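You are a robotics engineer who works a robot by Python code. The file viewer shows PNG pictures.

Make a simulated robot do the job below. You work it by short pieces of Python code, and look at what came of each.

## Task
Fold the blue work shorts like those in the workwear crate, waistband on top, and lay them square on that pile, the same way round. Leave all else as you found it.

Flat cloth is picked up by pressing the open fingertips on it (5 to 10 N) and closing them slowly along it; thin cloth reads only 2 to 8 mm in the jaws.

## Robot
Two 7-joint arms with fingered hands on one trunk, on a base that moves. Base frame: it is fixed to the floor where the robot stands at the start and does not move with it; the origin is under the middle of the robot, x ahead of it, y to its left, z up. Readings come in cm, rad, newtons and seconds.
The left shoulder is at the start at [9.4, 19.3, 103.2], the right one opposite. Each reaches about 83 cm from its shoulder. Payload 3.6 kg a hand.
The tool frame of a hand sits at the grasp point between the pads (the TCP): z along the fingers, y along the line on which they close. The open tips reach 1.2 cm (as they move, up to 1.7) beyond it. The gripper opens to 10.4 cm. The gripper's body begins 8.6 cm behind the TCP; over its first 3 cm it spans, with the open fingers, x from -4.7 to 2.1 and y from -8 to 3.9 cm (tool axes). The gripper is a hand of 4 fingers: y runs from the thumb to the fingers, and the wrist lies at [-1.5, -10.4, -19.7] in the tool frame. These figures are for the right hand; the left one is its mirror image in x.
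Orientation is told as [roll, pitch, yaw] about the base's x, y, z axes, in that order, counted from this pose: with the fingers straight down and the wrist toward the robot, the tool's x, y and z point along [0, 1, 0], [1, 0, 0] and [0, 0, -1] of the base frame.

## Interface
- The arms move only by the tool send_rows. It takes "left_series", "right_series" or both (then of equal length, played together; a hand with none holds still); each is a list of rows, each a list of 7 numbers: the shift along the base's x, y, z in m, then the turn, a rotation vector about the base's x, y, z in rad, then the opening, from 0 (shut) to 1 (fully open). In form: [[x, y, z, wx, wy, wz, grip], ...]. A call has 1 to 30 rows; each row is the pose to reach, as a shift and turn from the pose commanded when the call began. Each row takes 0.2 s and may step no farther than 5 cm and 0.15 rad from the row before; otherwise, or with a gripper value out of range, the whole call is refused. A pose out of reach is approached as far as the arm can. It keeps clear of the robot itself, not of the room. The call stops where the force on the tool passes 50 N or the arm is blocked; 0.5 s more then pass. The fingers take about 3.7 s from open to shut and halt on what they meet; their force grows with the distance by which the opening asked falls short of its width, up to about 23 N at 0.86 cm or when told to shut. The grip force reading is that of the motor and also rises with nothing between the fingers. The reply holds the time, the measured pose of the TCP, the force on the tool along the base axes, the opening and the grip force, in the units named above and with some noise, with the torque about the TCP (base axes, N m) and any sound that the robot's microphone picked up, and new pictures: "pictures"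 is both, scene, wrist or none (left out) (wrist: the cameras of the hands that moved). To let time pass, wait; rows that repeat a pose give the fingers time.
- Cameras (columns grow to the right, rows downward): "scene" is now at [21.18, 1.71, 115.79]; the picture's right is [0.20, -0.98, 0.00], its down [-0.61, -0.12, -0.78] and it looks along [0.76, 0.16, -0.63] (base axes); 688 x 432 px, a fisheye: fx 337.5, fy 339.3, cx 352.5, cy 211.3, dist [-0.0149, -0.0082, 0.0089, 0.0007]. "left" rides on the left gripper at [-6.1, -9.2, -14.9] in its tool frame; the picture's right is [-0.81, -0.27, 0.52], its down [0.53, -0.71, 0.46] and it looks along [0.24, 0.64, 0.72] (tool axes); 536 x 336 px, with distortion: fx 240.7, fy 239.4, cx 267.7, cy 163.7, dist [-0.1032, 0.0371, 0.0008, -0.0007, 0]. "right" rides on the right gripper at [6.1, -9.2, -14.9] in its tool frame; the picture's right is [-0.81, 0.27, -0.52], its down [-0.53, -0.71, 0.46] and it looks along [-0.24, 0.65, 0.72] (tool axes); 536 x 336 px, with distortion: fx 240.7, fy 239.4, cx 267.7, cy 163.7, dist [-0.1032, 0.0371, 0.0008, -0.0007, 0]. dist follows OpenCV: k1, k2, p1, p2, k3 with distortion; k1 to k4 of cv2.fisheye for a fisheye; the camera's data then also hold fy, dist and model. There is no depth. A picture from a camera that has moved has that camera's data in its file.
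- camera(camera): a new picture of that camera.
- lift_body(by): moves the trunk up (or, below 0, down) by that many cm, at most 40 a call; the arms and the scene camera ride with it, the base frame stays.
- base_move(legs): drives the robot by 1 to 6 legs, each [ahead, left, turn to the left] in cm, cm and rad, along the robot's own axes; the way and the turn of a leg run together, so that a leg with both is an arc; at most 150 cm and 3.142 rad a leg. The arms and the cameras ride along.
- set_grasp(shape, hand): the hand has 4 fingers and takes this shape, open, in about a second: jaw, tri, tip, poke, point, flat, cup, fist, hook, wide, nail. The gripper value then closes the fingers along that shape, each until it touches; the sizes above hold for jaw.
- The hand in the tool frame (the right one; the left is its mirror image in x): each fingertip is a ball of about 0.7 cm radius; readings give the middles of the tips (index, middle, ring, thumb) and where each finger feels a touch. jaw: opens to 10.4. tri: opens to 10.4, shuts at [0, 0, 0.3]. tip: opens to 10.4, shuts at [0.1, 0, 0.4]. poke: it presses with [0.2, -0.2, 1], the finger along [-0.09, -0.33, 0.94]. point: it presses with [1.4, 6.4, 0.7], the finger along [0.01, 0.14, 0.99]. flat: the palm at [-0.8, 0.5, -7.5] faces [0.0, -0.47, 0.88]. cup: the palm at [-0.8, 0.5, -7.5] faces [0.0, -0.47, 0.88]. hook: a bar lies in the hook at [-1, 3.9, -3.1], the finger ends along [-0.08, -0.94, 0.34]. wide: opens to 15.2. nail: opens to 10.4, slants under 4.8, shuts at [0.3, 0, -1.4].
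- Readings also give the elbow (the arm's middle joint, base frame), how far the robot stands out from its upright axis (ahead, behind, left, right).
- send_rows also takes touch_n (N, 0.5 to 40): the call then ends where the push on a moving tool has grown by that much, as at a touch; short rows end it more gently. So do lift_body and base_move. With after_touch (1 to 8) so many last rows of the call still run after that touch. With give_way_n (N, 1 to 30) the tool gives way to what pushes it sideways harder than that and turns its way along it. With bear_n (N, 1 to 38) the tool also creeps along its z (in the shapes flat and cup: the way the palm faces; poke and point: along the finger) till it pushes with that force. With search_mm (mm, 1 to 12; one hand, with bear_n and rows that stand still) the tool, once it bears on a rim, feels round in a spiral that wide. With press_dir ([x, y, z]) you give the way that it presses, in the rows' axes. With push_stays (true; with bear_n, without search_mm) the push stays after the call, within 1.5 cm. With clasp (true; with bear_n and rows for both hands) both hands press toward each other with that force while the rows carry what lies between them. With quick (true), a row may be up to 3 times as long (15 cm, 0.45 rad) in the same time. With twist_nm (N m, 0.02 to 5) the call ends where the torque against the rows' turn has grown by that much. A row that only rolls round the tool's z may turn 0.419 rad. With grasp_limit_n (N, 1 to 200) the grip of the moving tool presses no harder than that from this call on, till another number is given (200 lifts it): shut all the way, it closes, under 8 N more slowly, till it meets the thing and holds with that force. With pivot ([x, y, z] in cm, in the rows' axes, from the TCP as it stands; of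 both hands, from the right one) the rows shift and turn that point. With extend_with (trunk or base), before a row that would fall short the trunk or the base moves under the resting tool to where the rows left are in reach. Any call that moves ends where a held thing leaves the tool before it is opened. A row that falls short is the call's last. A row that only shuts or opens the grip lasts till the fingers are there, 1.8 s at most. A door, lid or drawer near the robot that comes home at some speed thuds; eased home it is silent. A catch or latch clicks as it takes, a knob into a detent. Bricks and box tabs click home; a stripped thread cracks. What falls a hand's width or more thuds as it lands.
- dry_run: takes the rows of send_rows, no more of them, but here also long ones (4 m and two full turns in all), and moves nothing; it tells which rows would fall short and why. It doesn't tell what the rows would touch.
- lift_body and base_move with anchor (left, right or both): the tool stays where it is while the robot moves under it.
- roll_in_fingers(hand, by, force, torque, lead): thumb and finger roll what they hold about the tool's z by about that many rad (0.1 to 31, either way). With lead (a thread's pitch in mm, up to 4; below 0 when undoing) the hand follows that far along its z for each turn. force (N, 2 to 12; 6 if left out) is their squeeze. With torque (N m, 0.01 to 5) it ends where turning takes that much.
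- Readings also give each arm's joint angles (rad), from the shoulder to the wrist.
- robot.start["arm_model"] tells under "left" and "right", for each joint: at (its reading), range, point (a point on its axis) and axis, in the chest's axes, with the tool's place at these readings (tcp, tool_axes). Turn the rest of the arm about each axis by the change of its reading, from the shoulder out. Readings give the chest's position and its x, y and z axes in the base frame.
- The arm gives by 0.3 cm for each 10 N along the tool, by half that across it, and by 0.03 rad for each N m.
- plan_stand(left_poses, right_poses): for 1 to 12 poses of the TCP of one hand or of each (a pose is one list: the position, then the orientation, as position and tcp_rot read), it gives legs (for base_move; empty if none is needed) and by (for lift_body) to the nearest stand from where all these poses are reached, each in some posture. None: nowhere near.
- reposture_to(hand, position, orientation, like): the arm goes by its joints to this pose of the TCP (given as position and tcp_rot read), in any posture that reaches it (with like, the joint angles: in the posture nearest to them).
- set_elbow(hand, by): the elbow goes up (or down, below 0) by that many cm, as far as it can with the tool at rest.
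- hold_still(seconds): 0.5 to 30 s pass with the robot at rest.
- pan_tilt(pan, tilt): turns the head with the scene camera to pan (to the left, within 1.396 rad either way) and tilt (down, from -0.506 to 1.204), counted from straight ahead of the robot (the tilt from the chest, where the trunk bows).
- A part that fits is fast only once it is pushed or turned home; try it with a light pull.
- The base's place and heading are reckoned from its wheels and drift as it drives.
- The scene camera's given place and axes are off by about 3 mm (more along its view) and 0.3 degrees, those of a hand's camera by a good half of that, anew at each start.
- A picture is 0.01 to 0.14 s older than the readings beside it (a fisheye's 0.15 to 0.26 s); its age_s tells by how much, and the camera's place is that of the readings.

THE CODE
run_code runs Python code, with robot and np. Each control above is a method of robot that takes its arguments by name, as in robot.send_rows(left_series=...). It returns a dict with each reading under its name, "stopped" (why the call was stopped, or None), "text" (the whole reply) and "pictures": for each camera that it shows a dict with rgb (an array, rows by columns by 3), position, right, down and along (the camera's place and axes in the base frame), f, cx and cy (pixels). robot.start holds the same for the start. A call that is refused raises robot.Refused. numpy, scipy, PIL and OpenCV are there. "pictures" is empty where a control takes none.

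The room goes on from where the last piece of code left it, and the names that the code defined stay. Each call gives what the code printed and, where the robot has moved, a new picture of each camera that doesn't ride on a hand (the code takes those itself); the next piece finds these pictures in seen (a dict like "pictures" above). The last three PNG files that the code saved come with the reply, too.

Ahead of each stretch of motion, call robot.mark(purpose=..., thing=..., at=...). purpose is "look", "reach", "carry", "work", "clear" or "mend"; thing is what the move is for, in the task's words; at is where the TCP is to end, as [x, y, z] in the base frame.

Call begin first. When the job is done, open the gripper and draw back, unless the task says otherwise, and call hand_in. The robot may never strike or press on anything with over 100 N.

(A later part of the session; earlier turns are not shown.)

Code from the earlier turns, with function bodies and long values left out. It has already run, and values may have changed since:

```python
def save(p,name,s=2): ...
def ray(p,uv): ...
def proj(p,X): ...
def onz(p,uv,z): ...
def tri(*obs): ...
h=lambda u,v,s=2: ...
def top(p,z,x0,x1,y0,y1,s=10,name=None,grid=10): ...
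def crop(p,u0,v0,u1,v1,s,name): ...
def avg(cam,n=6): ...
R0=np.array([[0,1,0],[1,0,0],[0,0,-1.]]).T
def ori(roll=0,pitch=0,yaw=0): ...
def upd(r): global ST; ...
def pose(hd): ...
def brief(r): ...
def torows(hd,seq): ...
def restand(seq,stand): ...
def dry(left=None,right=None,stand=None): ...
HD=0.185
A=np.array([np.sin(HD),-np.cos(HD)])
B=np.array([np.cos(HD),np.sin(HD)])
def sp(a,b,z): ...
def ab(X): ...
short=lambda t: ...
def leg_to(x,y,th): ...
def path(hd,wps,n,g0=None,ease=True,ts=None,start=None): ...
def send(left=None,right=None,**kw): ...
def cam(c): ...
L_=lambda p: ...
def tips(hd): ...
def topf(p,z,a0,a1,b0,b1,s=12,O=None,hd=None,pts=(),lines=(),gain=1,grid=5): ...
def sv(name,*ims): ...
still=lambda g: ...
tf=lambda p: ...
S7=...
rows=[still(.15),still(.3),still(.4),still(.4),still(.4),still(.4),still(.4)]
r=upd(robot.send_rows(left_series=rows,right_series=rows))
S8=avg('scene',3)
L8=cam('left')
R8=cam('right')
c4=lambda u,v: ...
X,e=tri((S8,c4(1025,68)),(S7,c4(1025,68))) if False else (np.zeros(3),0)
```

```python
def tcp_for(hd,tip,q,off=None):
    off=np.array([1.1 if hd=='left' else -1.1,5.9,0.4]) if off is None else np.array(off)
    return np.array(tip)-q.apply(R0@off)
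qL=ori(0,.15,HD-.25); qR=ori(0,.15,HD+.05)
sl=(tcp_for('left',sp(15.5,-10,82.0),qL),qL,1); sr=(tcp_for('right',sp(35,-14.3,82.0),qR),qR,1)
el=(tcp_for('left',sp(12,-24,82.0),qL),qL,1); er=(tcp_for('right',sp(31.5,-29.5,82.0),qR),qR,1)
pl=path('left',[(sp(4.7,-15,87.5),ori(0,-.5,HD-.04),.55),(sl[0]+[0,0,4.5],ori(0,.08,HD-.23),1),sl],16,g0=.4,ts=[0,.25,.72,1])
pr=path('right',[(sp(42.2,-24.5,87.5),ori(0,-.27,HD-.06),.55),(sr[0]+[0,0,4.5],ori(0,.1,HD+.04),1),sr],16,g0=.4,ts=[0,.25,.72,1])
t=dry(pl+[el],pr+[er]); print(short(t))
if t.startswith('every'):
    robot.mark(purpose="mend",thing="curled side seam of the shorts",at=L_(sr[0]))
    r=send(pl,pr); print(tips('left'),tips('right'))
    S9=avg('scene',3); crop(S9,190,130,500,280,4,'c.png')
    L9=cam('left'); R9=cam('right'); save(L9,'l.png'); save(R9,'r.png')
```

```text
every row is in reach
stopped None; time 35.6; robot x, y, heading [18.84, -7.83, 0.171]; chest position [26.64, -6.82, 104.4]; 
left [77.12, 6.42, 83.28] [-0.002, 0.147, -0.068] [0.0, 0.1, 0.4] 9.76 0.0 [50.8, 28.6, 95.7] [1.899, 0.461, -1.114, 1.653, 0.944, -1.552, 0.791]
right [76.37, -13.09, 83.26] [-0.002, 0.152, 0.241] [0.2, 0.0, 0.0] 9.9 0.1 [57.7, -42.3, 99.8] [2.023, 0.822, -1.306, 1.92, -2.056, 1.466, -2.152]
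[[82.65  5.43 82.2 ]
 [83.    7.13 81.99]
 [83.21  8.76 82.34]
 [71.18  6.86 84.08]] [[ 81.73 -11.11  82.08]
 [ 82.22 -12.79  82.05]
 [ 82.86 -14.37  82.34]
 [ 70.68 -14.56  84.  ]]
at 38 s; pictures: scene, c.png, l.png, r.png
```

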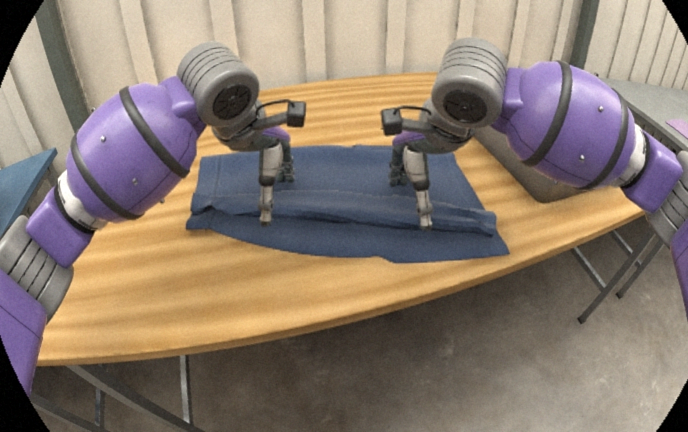

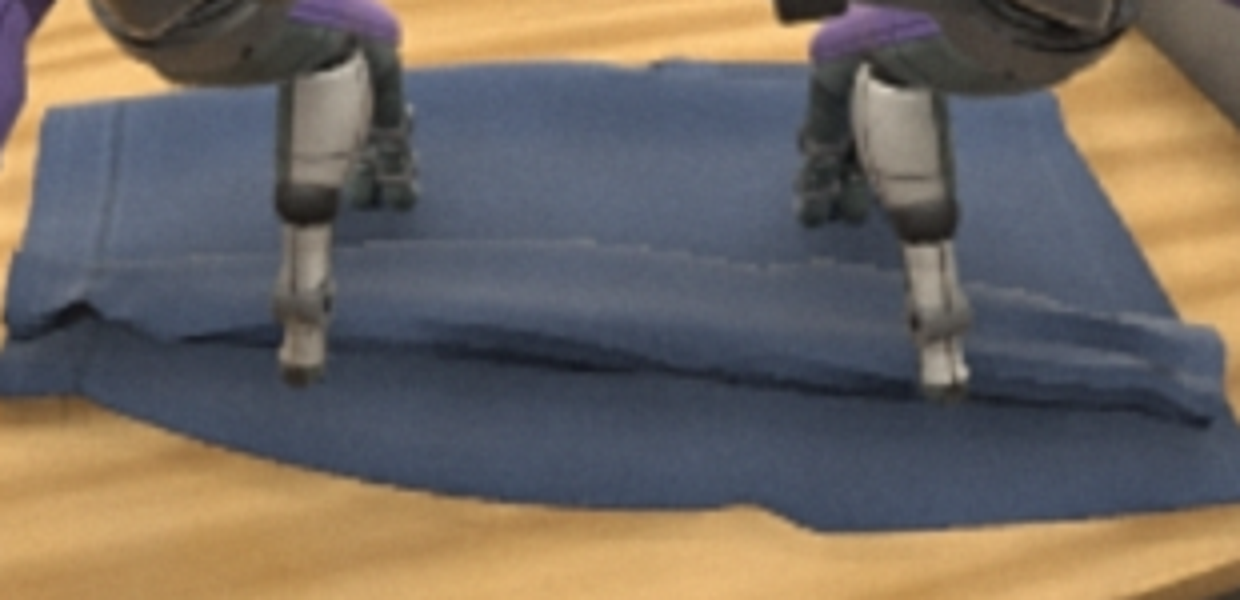

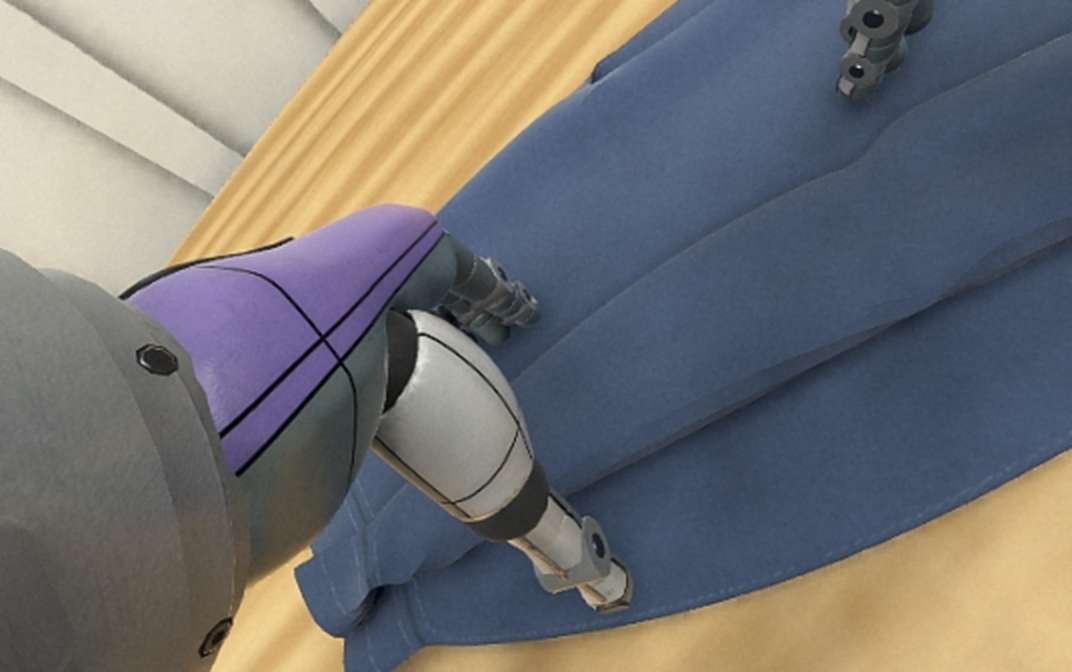

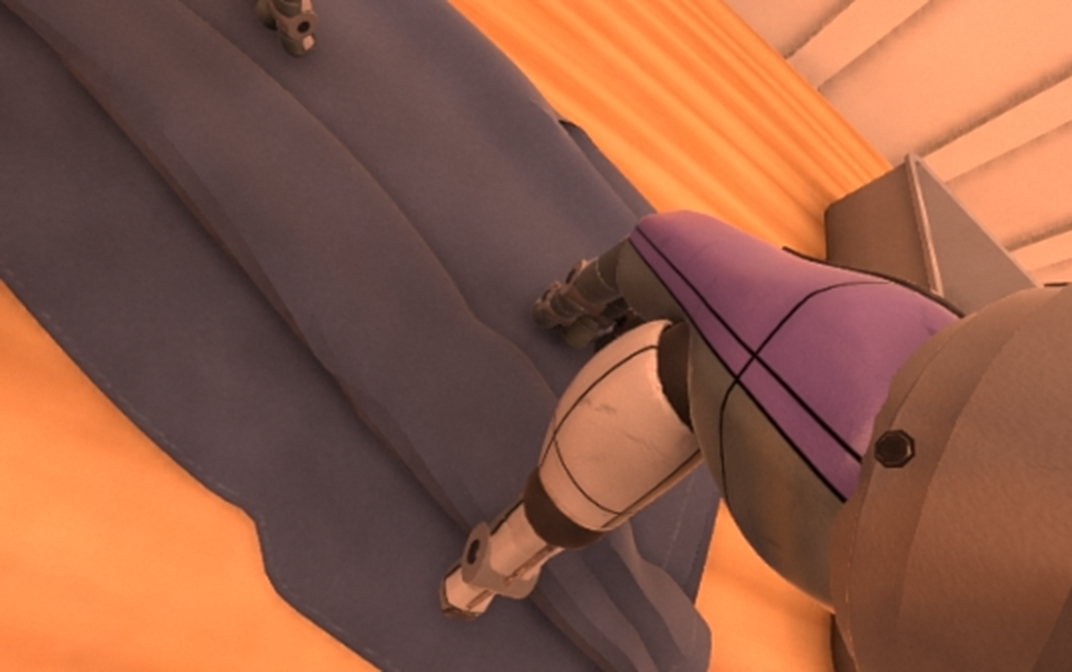

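```python
for nm,a_,b_ in [('flap notch',h(858,160),h(468,310)),('flap notch2',h(890,127),h(497,336)),('crotch',h(592,82),h(560,120))]:
    X,e=tri((L9,a_),(R9,b_)); print(nm,X,ab(X),e)
el=(tcp_for('left',sp(12,-24,81.85),qL),qL,1); er=(tcp_for('right',sp(31.5,-29.5,81.85),qR),qR,1)
robot.mark(purpose="mend",thing="stroke the curled side seam flat",at=L_(er[0]))
r=send(path('left',[el],14,g0=1),path('right',[er],14,g0=1),touch_n=4)
S10=avg('scene',3); crop(S10,170,130,520,290,4,'c.png')
L10=cam('left'); R10=cam('right'); save(L10,'l.png'); save(R10,'r.png')
```

```text
flap notch [78.49 -8.53 82.64] [[ 30.07 -17.24]] [array([1.6, 2.5]), array([ 2.1, -1.7])]
flap notch2 [ 78.68 -10.11  82.67] [[ 31.66 -17.34]] [array([2.4, 3.7]), array([ 3. , -2.5])]
crotch [92.46 -4.28 81.82] [[28.46 -2.72]] [array([0.7, 1.2]), array([ 1. , -0.8])]
stopped None; time 45.4; robot x, y, heading [18.84, -7.83, 0.171]; chest position [26.64, -6.81, 104.37]; 
left [62.65, 7.25, 83.09] [0.002, 0.148, -0.066] [0.4, -0.2, 0.2] 9.79 0.1 [45.4, 34.6, 94.4] [1.798, 0.71, -1.086, 2.274, 0.993, -1.731, 1.11]
right [60.86, -12.47, 83.17] [-0.002, 0.148, 0.232] [0.0, 0.1, 0.2] 9.94 0.1 [56.5, -44.1, 99.6] [2.005, 0.89, -1.314, 2.498, -2.065, 1.693, -1.686]
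at 48 s; pictures: scene, c.png, l.png, r.png
```

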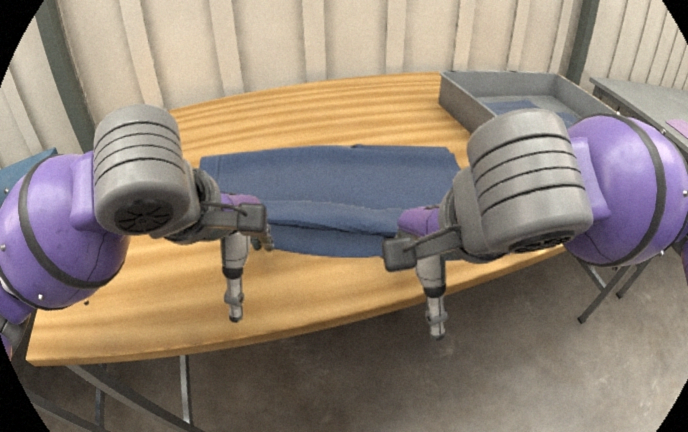

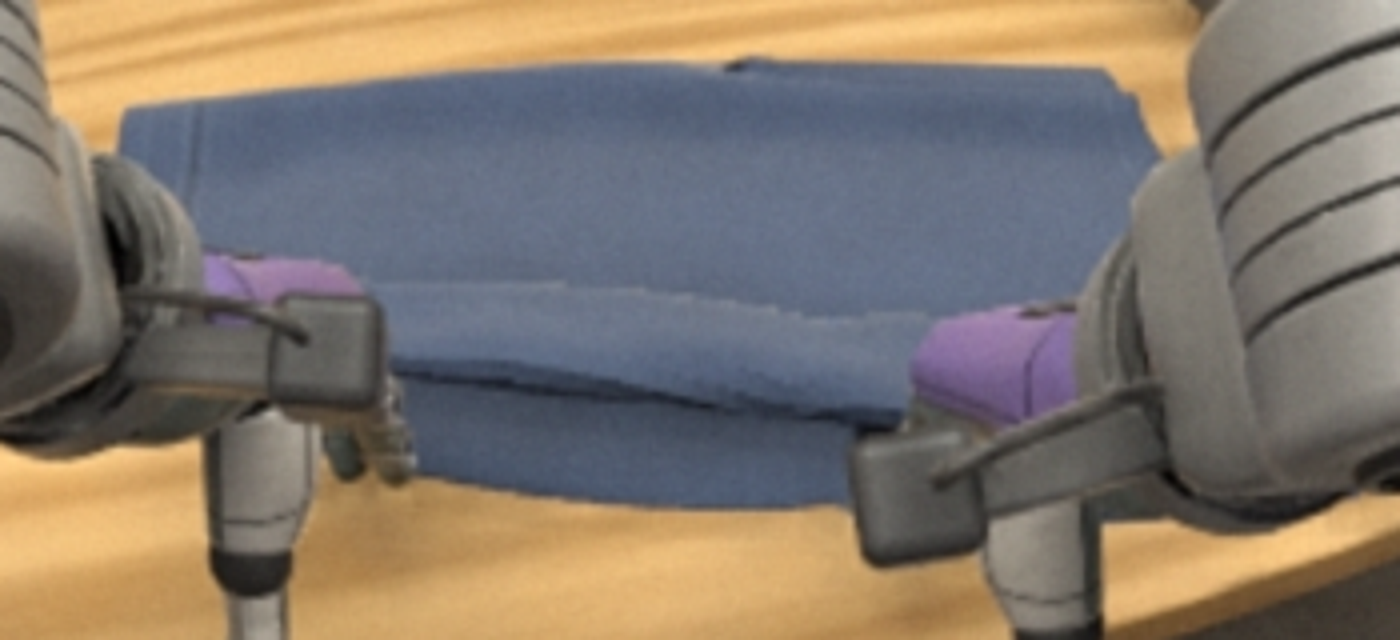

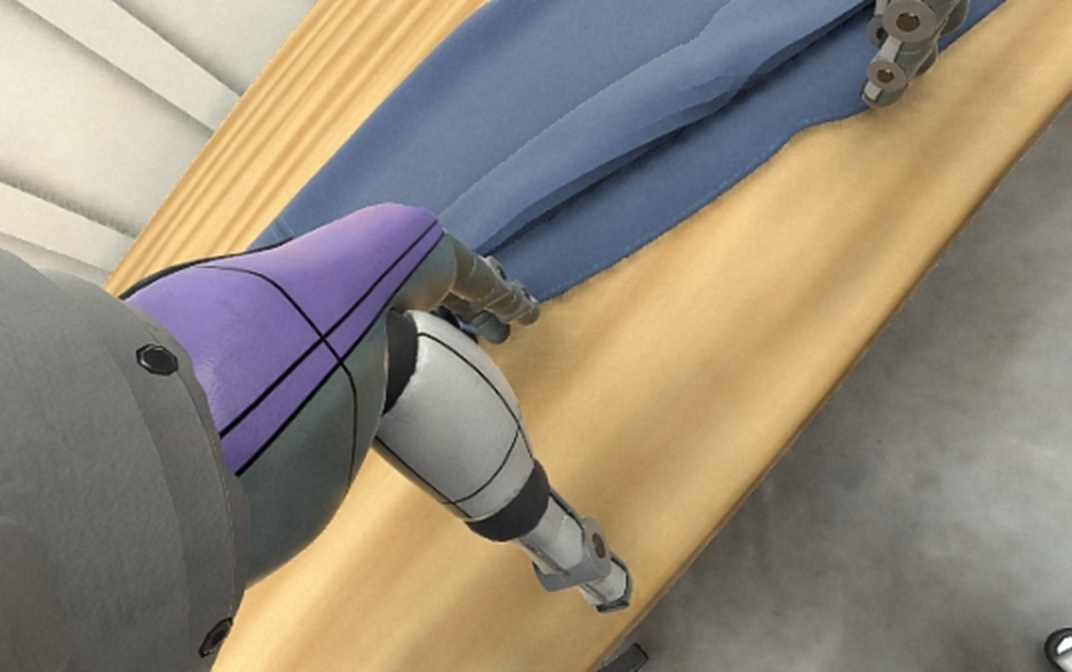

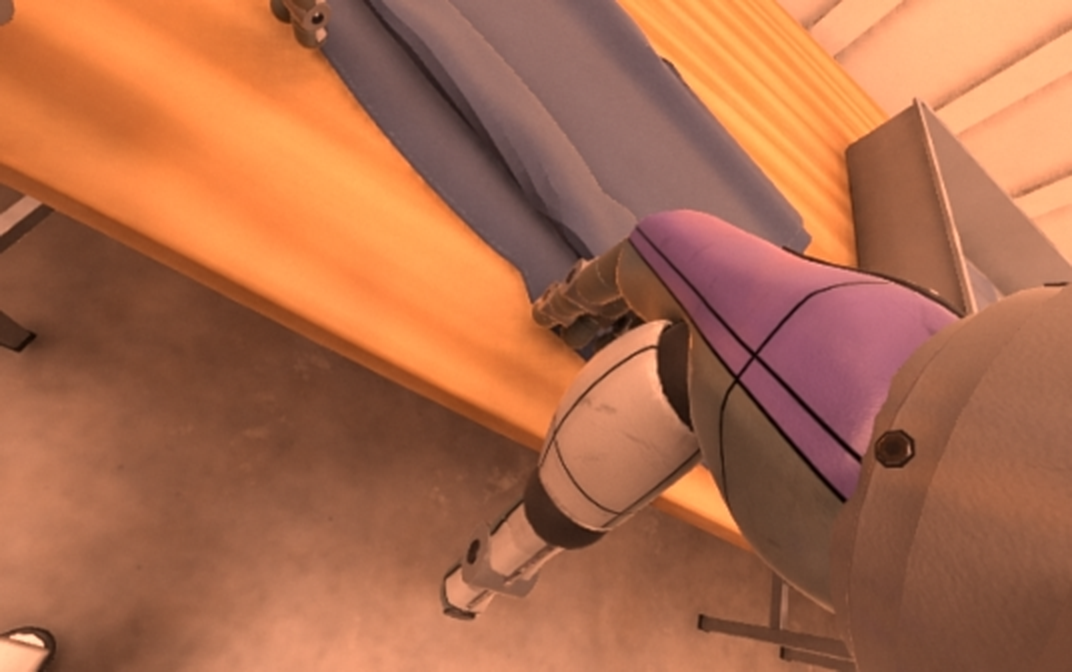

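```python
for z in [81.2,82.0]:
    sv('t%d.png'%int(z*10),topf(S10,z,5,45,-32,-4,13,gain=1.3),topf(L10,z,5,45,-32,-4,13,gain=1.3),topf(R10,z,5,45,-32,-4,13,gain=1.3))
for nm,a_,b_ in [('flap notch',h(700,35),h(607,197)),('low notch',h(802,128),h(520,270))]:
    X,e=tri((L10,a_),(R10,b_)); print(nm,X,ab(X),e)
# check camera bias on the other hand's index tip
print(proj(L10,tips('right')[0])*2,proj(R10,tips('left')[0])*2, proj(L10,tips('left'))*2,proj(R10,tips('right'))*2)
```

```text
flap notch [75.91 -8.94 81.18] [[ 30.01 -19.85]] [array([0.6, 1.4]), array([ 1. , -0.8])]
low notch [67.86 -8.33 80.61] [[ 27.92 -27.65]] [array([0.8, 1.8]), array([ 1.4, -0.9])]
[[880.36  92.37]] [[316.2   31.12]] [[520.86 311.96]
 [491.24 329.98]
 [459.4  344.15]
 [598.17 583.32]] [[551.21 308.08]
 [581.38 327.3 ]
 [614.27 340.19]
 [474.74 578.87]]
at 48 s; pictures: t812.png, t820.png
```

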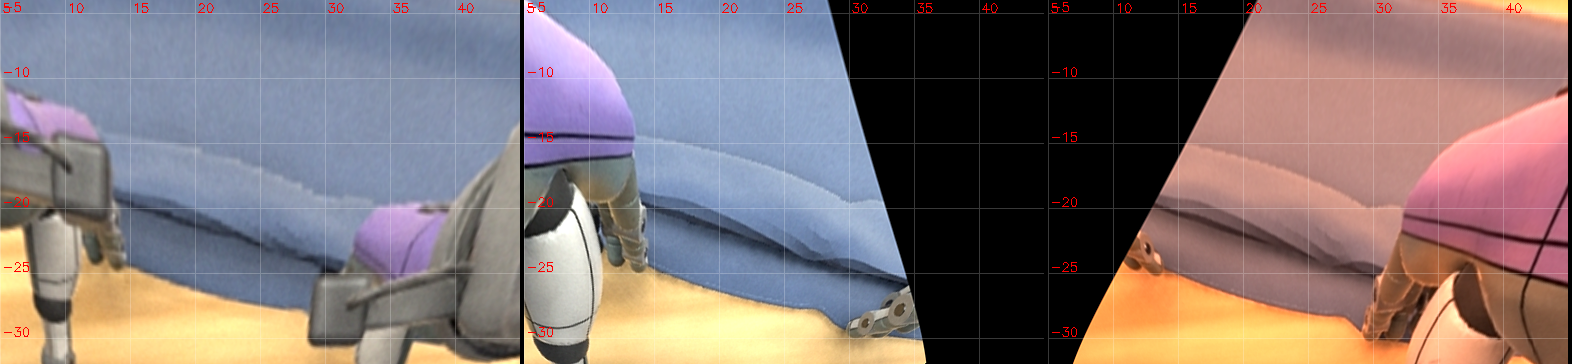

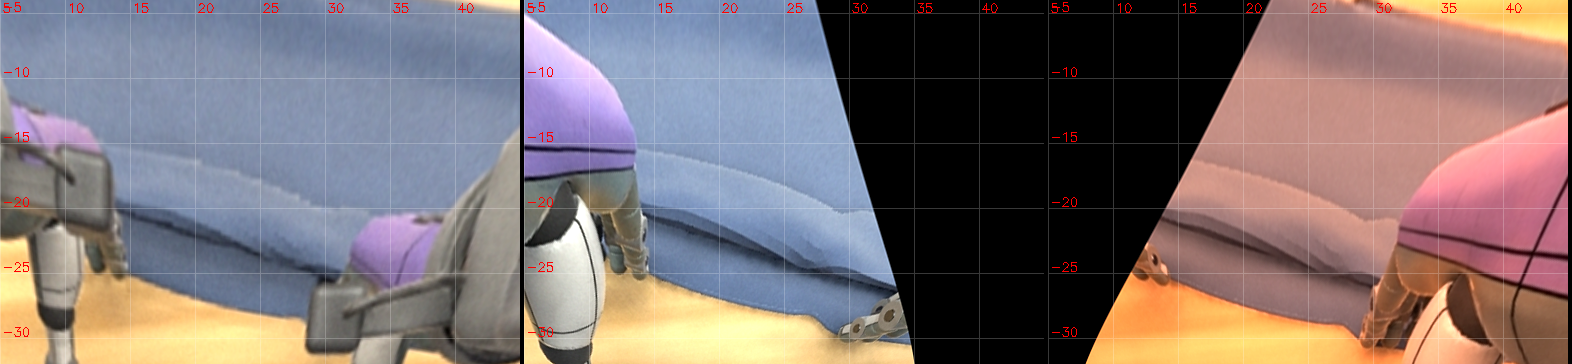

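```python
sl=(tcp_for('left',sp(16,-16.4,82.15),qL),qL,1); sr=(tcp_for('right',sp(34.5,-21.2,82.15),qR),qR,1)
pL,pR=pose('left')[0],pose('right')[0]
pl=path('left',[(pL*.8+sl[0]*.2+[0,0,2.2],qL,1),(pL*.2+sl[0]*.8+[0,0,2.2],qL,1),sl],8,g0=1)
pr=path('right',[(pR*.8+sr[0]*.2+[0,0,2.2],qR,1),(pR*.2+sr[0]*.8+[0,0,2.2],qR,1),sr],8,g0=1)
robot.mark(purpose="mend",thing="roll the curled side seam out",at=L_(sr[0]))
r=send(pl,pr)
r=upd(robot.send_rows(left_series=[still(1)]*7,right_series=[still(1)]*7,bear_n=2)); brief(r)
print(tips('left'),tips('right')); print([l for l in r['text'].split('\n') if 'touch' in l or 'mean' in l])
L11=cam('left'); R11=cam('right'); save(L11,'l.png'); save(R11,'r.png')
```

```text
stopped None; time 50.6; robot x, y, heading [18.84, -7.83, 0.171]; chest position [26.65, -6.82, 104.36]; 
left [70.94, 4.74, 83.46] [0.0, 0.159, -0.068] [0.1, -0.3, 0.3] 9.79 0.1 [49.6, 30.0, 94.9] [1.864, 0.517, -1.11, 1.918, 0.953, -1.67, 0.96]
right [69.53, -13.95, 83.4] [-0.002, 0.152, 0.232] [-0.2, 0.0, 0.5] 9.94 0.0 [56.0, -44.8, 99.6] [1.997, 0.918, -1.285, 2.204, -2.059, 1.555, -1.977]
stopped None; time 52.6; robot x, y, heading [18.84, -7.83, 0.171]; chest position [26.65, -6.81, 104.36]; 
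left [70.8, 4.75, 82.94] [0.0, 0.157, -0.068] [0.6, -0.3, 0.3] 9.79 0.0 [49.4, 30.1, 94.6] [1.852, 0.522, -1.114, 1.925, 0.942, -1.662, 0.963]
right [69.44, -13.93, 82.98] [-0.002, 0.148, 0.232] [0.0, 0.2, 0.4] 9.94 0.1 [55.9, -44.8, 99.4] [1.988, 0.92, -1.288, 2.21, -2.073, 1.548, -1.972]
[[76.38  3.75 81.7 ]
 [76.66  5.46 81.6 ]
 [76.88  7.09 81.94]
 [64.87  5.19 83.8 ]] [[ 74.82 -12.    81.82]
 [ 75.3  -13.68  81.79]
 [ 75.92 -15.27  82.08]
 [ 63.73 -15.35  83.69]]
['left_mean force: [0.4, -0.1, 0.06]', 'right_mean force: [-0.04, -0.02, 0.35]']
at 54 s; pictures: scene, l.png, r.png
```

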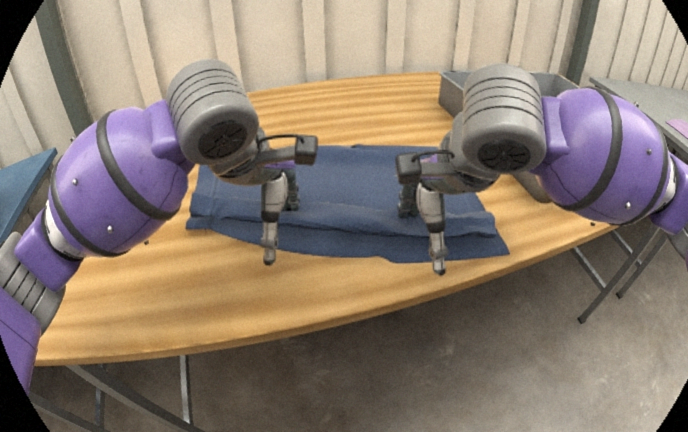

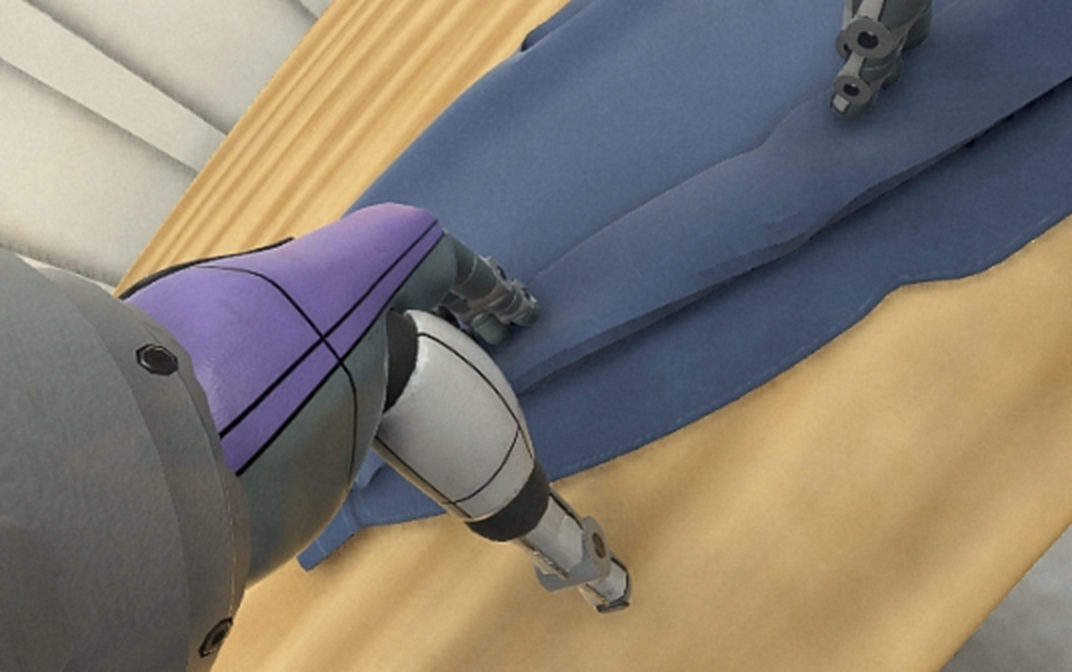

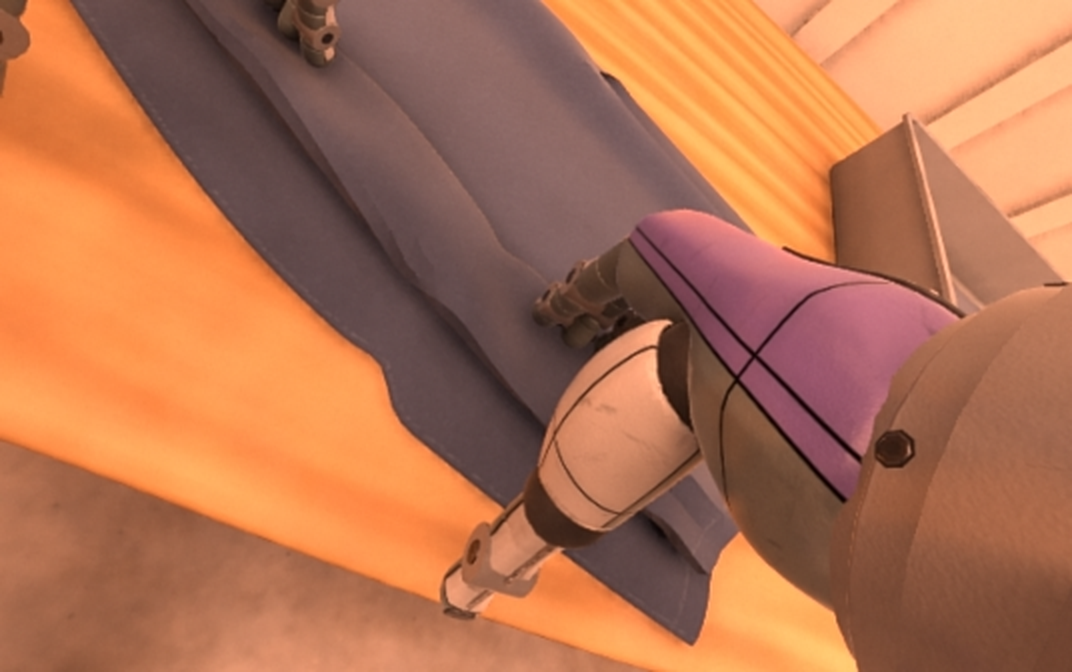

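```python
dirv=np.r_[-0.24*A-0.97*B,0]
def stroke(d,n,pre=0): return [still(1)]*pre+[list(map(float,np.r_[dirv*d/100*k/n,0,0,0,1])) for k in range(1,n+1)]
rows=stroke(4,7,7)
r=upd(robot.send_rows(left_series=rows,right_series=rows,bear_n=2)); brief(r)
print(tips('left'),tips('right'))
S12=avg('scene',2); crop(S12,170,130,520,290,4,'c.png')
L12=cam('left'); R12=cam('right'); save(L12,'l.png'); save(R12,'r.png')
```

```text
stopped None; time 59.1; robot x, y, heading [18.84, -7.83, 0.171]; chest position [26.65, -6.81, 104.36]; 
left [66.77, 4.98, 82.69] [0.0, 0.155, -0.068] [0.5, 0.2, 0.0] 9.76 0.2 [48.0, 31.6, 93.9] [1.81, 0.581, -1.1, 2.096, 0.944, -1.717, 1.049]
right [65.47, -13.69, 82.84] [-0.004, 0.148, 0.232] [0.4, 0.0, 0.8] 9.79 0.2 [55.5, -45.2, 99.2] [1.974, 0.935, -1.286, 2.354, -2.082, 1.607, -1.857]
[[72.35  3.98 81.46]
 [72.45  5.66 81.36]
 [72.85  7.32 81.71]
 [60.84  5.42 83.54]] [[ 70.93 -11.78  81.69]
 [ 71.33 -13.44  81.65]
 [ 71.95 -15.02  81.95]
 [ 59.76 -15.11  83.55]]
at 60 s; pictures: scene, c.png, l.png, r.png
```

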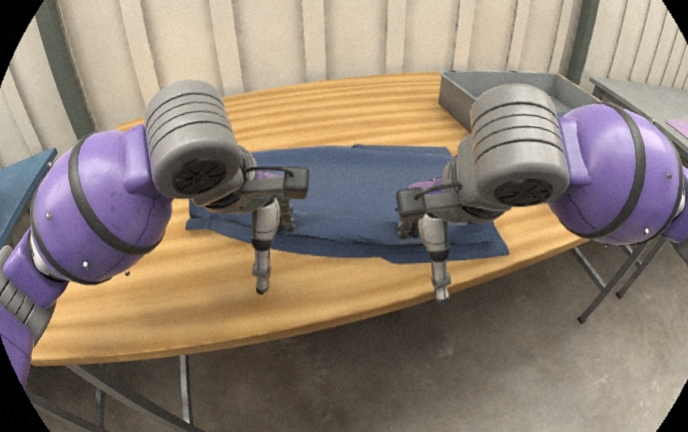

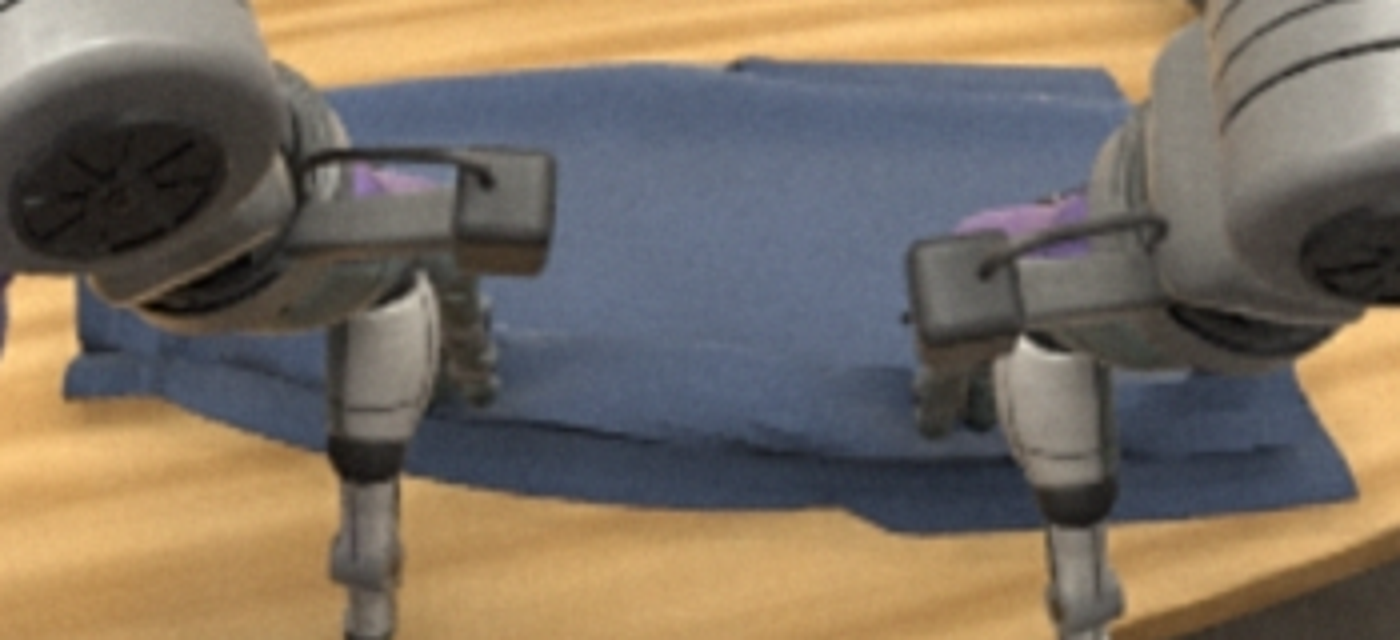

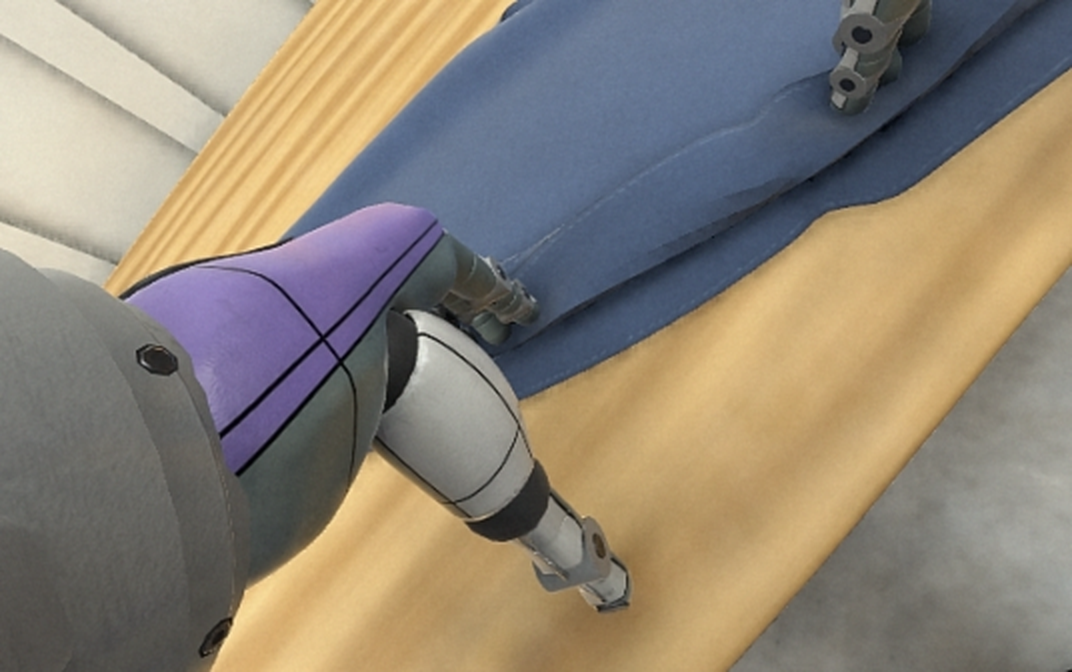

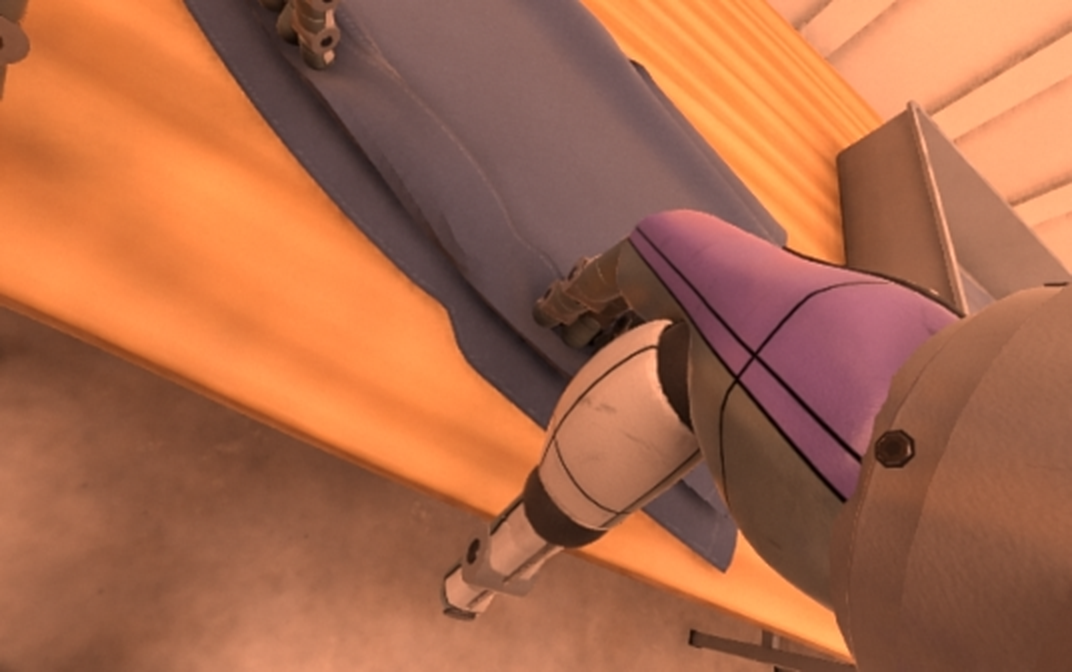

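```python
tp=np.r_[tips('left')[:3],tips('right')[:3]]
sv('a.png',topf(S10,81.2,-5,52,-33,5,14,gain=1.3),topf(S12,81.2,-5,52,-33,5,14,gain=1.3,pts=tp))
sv('b.png',topf(L12,81.2,5,50,-33,3,16,gain=1.3,pts=tp),topf(R12,81.2,5,50,-33,3,16,gain=1.3,pts=tp))
```

```text
at 60 s; pictures: a.png, b.png
```

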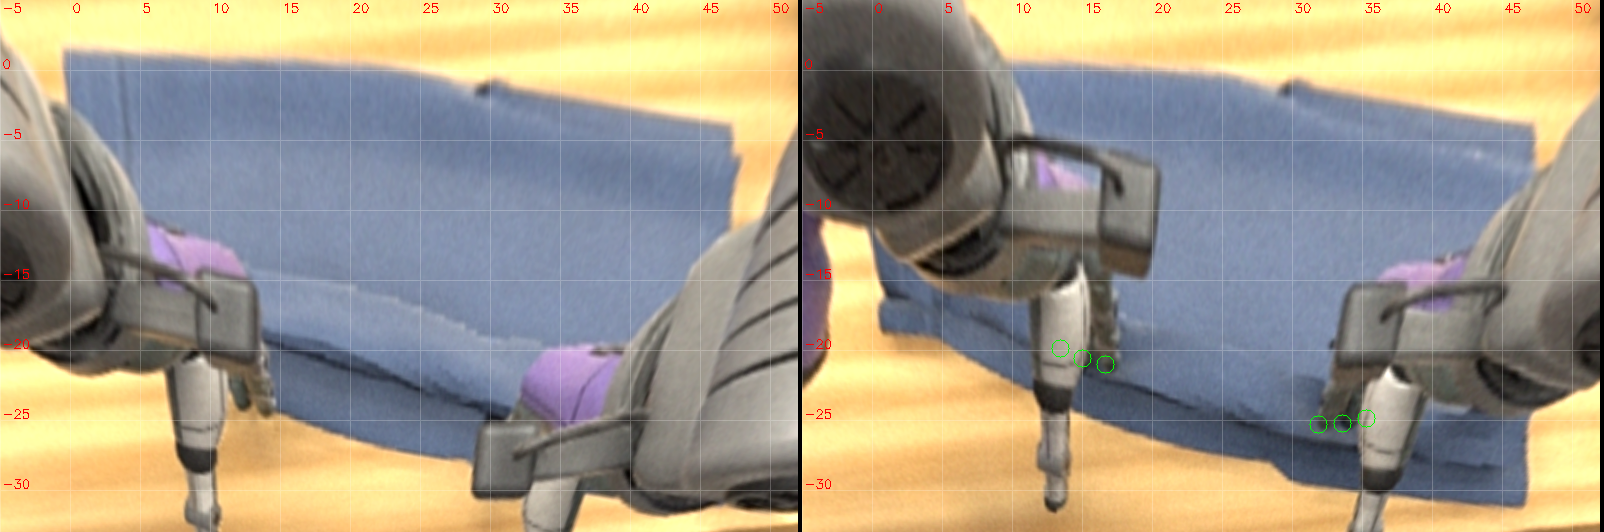

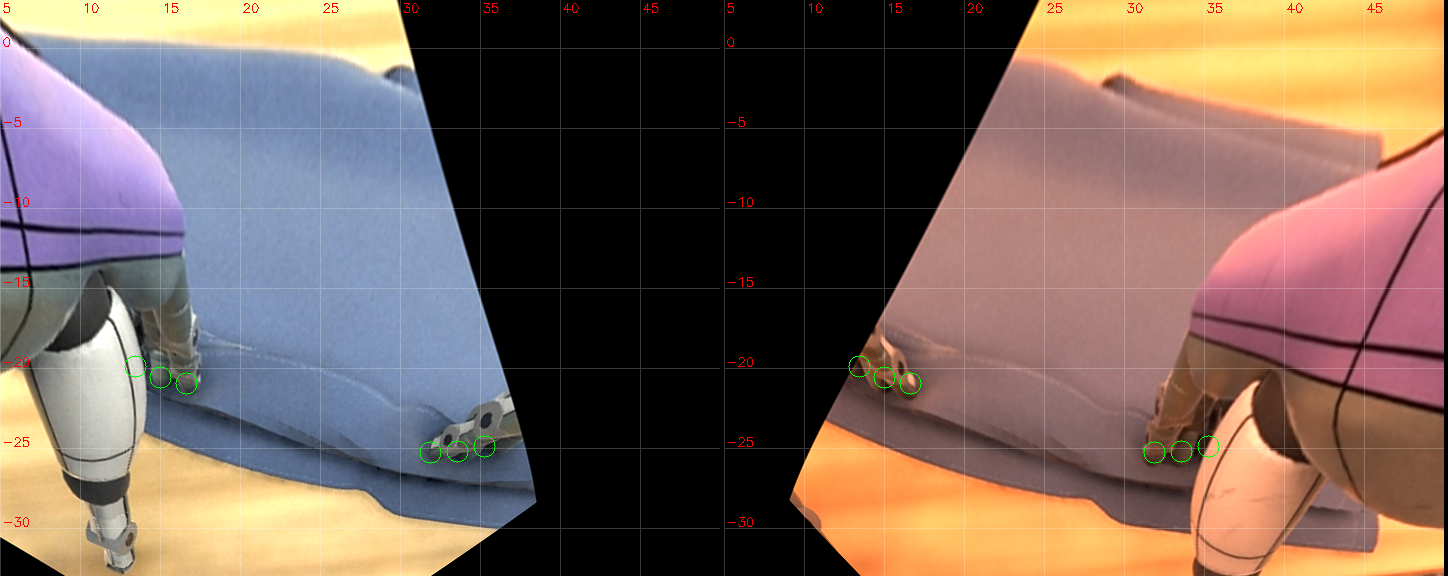

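```python
sl=(tcp_for('left',sp(16,-13.5,84.0),qL),qL,1); sr=(tcp_for('right',sp(34.5,-18.5,84.0),qR),qR,1)
pL,pR=pose('left')[0],pose('right')[0]
pl=path('left',[(pL+[-.8,0,2.5],qL,1),(pL*.6+sl[0]*.4+[0,0,4],qL,1),sl],9,g0=1)
pr=path('right',[(pR+[-.8,0,2.5],qR,1),(pR*.6+sr[0]*.4+[0,0,4],qR,1),sr],9,g0=1)
robot.mark(purpose="mend",thing="flip the curled side seam out",at=L_(sr[0]))
r=send(pl,pr)
S13=avg('scene',2); crop(S13,170,130,520,290,4,'c.png')
L13=cam('left'); R13=cam('right'); save(L13,'l.png'); save(R13,'r.png')
```

```text
stopped None; time 62.4; robot x, y, heading [18.84, -7.83, 0.171]; chest position [26.65, -6.81, 104.36]; 
left [73.77, 5.28, 85.26] [0.002, 0.15, -0.058] [0.3, -0.2, 0.0] 9.79 0.1 [50.6, 28.9, 95.7] [1.895, 0.473, -1.072, 1.799, 0.955, -1.67, 0.883]
right [72.19, -13.44, 85.24] [0.009, 0.155, 0.234] [-0.1, 0.0, 0.2] 10.19 0.1 [56.9, -43.6, 100.0] [2.018, 0.873, -1.239, 2.087, -2.018, 1.562, -2.058]
at 62 s; pictures: scene, c.png, l.png, r.png
```

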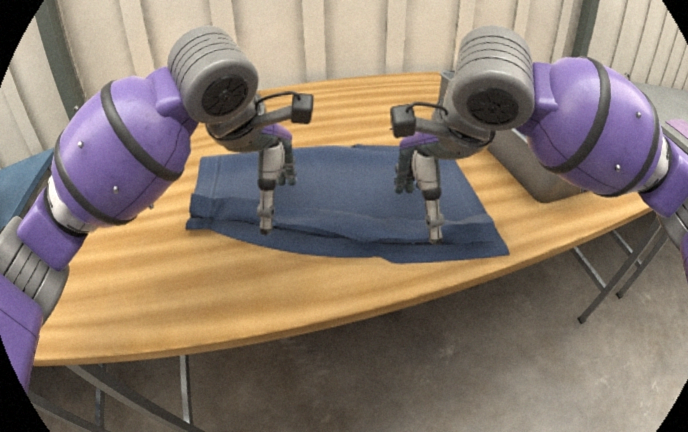

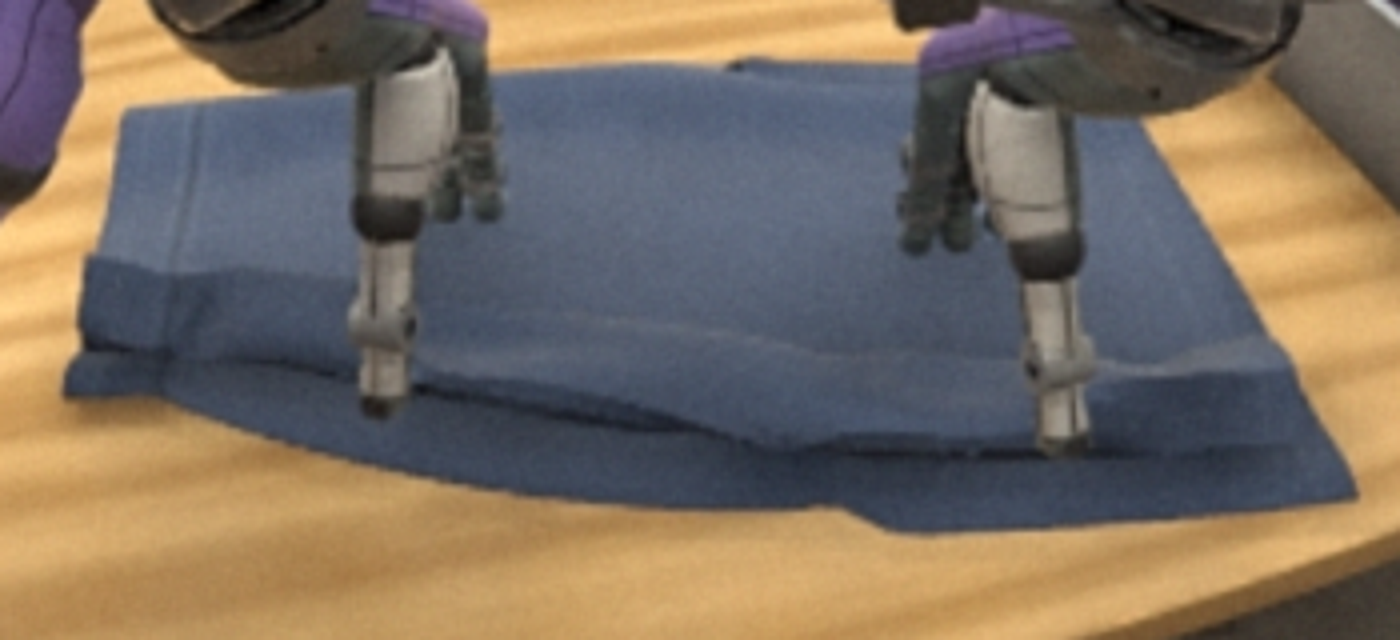

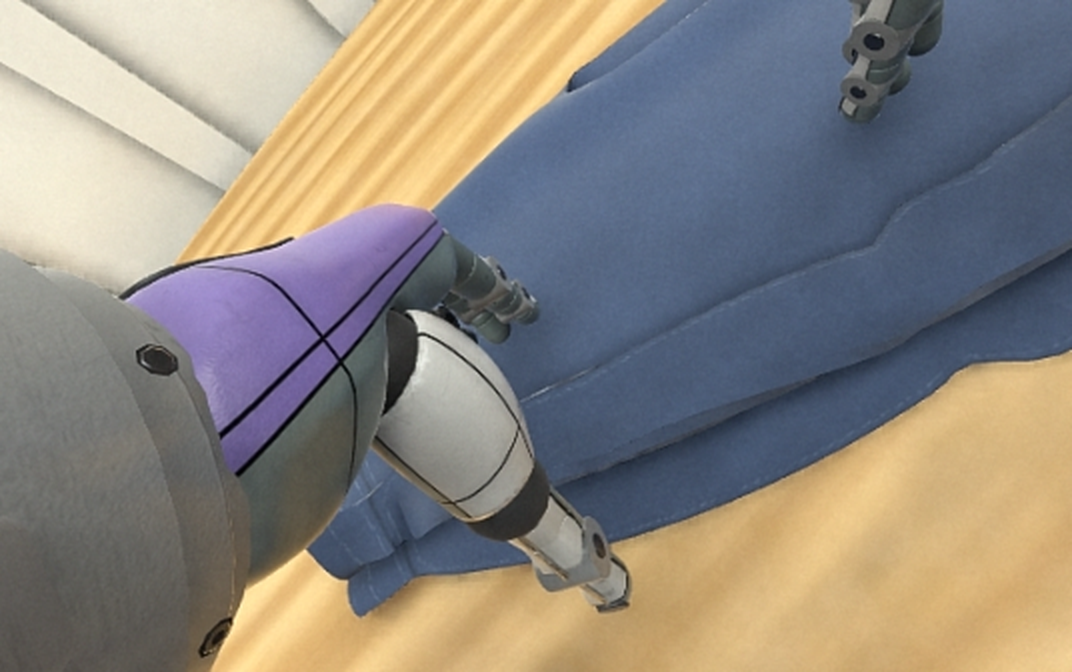

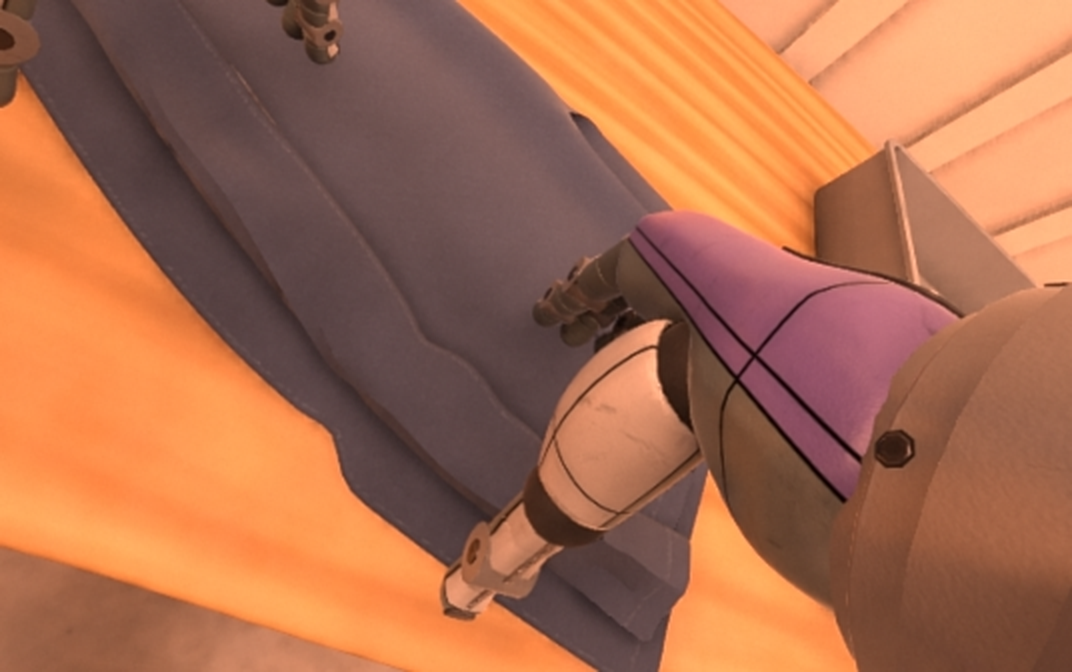

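```python
c5=lambda u,v:(170+(u+.5)/4-.5,130+(v+.5)/4-.5)
for nm,a_,b_ in [('flap notch',h(875,245),h(424,339)),('flap notch2',h(897,213),h(458,354)),('low notch',h(968,365),h(333,432)),('crotch',h(568,91),h(571,112))]:
    X,e=tri((L13,a_),(R13,b_)); print(nm,X,ab(X),e)
X,e=tri((S13,c5(1280,342)),(R13,h(690,540))); print('hem tip',X,ab(X),e)
X,e=tri((S13,c5(1358,495)),(R12,h(726,572))); print('low hem',X,ab(X),e)
sv('b.png',topf(L13,81.2,-3,50,-33,3,15,gain=1.4),topf(R13,81.2,-3,50,-33,3,15,gain=1.4))
sv('a.png',topf(S13,81.2,-5,52,-33,5,20,gain=1.4))
```

```text
flap notch [72.86 -8.43 82.9 ] [[ 28.94 -22.76]] [array([1.3, 2.6]), array([ 2.1, -1.4])]
flap notch2 [73.45 -9.88 82.81] [[ 30.47 -22.44]] [array([1.1, 2.3]), array([ 1.9, -1.2])]
low notch [68.08 -8.41 80.65] [[ 28.04 -27.45]] [array([1.2, 2. ]), array([ 1.7, -1.1])]
crotch [92.11 -4.32 82.02] [[28.44 -3.07]] [array([0.6, 1.1]), array([ 0.8, -0.7])]
hem tip [ 75.77 -26.23  80.7 ] [[ 46.97 -23.16]] [array([-1.8,  1.7]), array([3.7, 0.7])]
low hem [ 68.05 -27.38  80.6 ] [[ 46.68 -30.96]] [array([-1.,  2.]), array([ 3.2, -0.6])]
at 62 s; pictures: b.png, a.png
```

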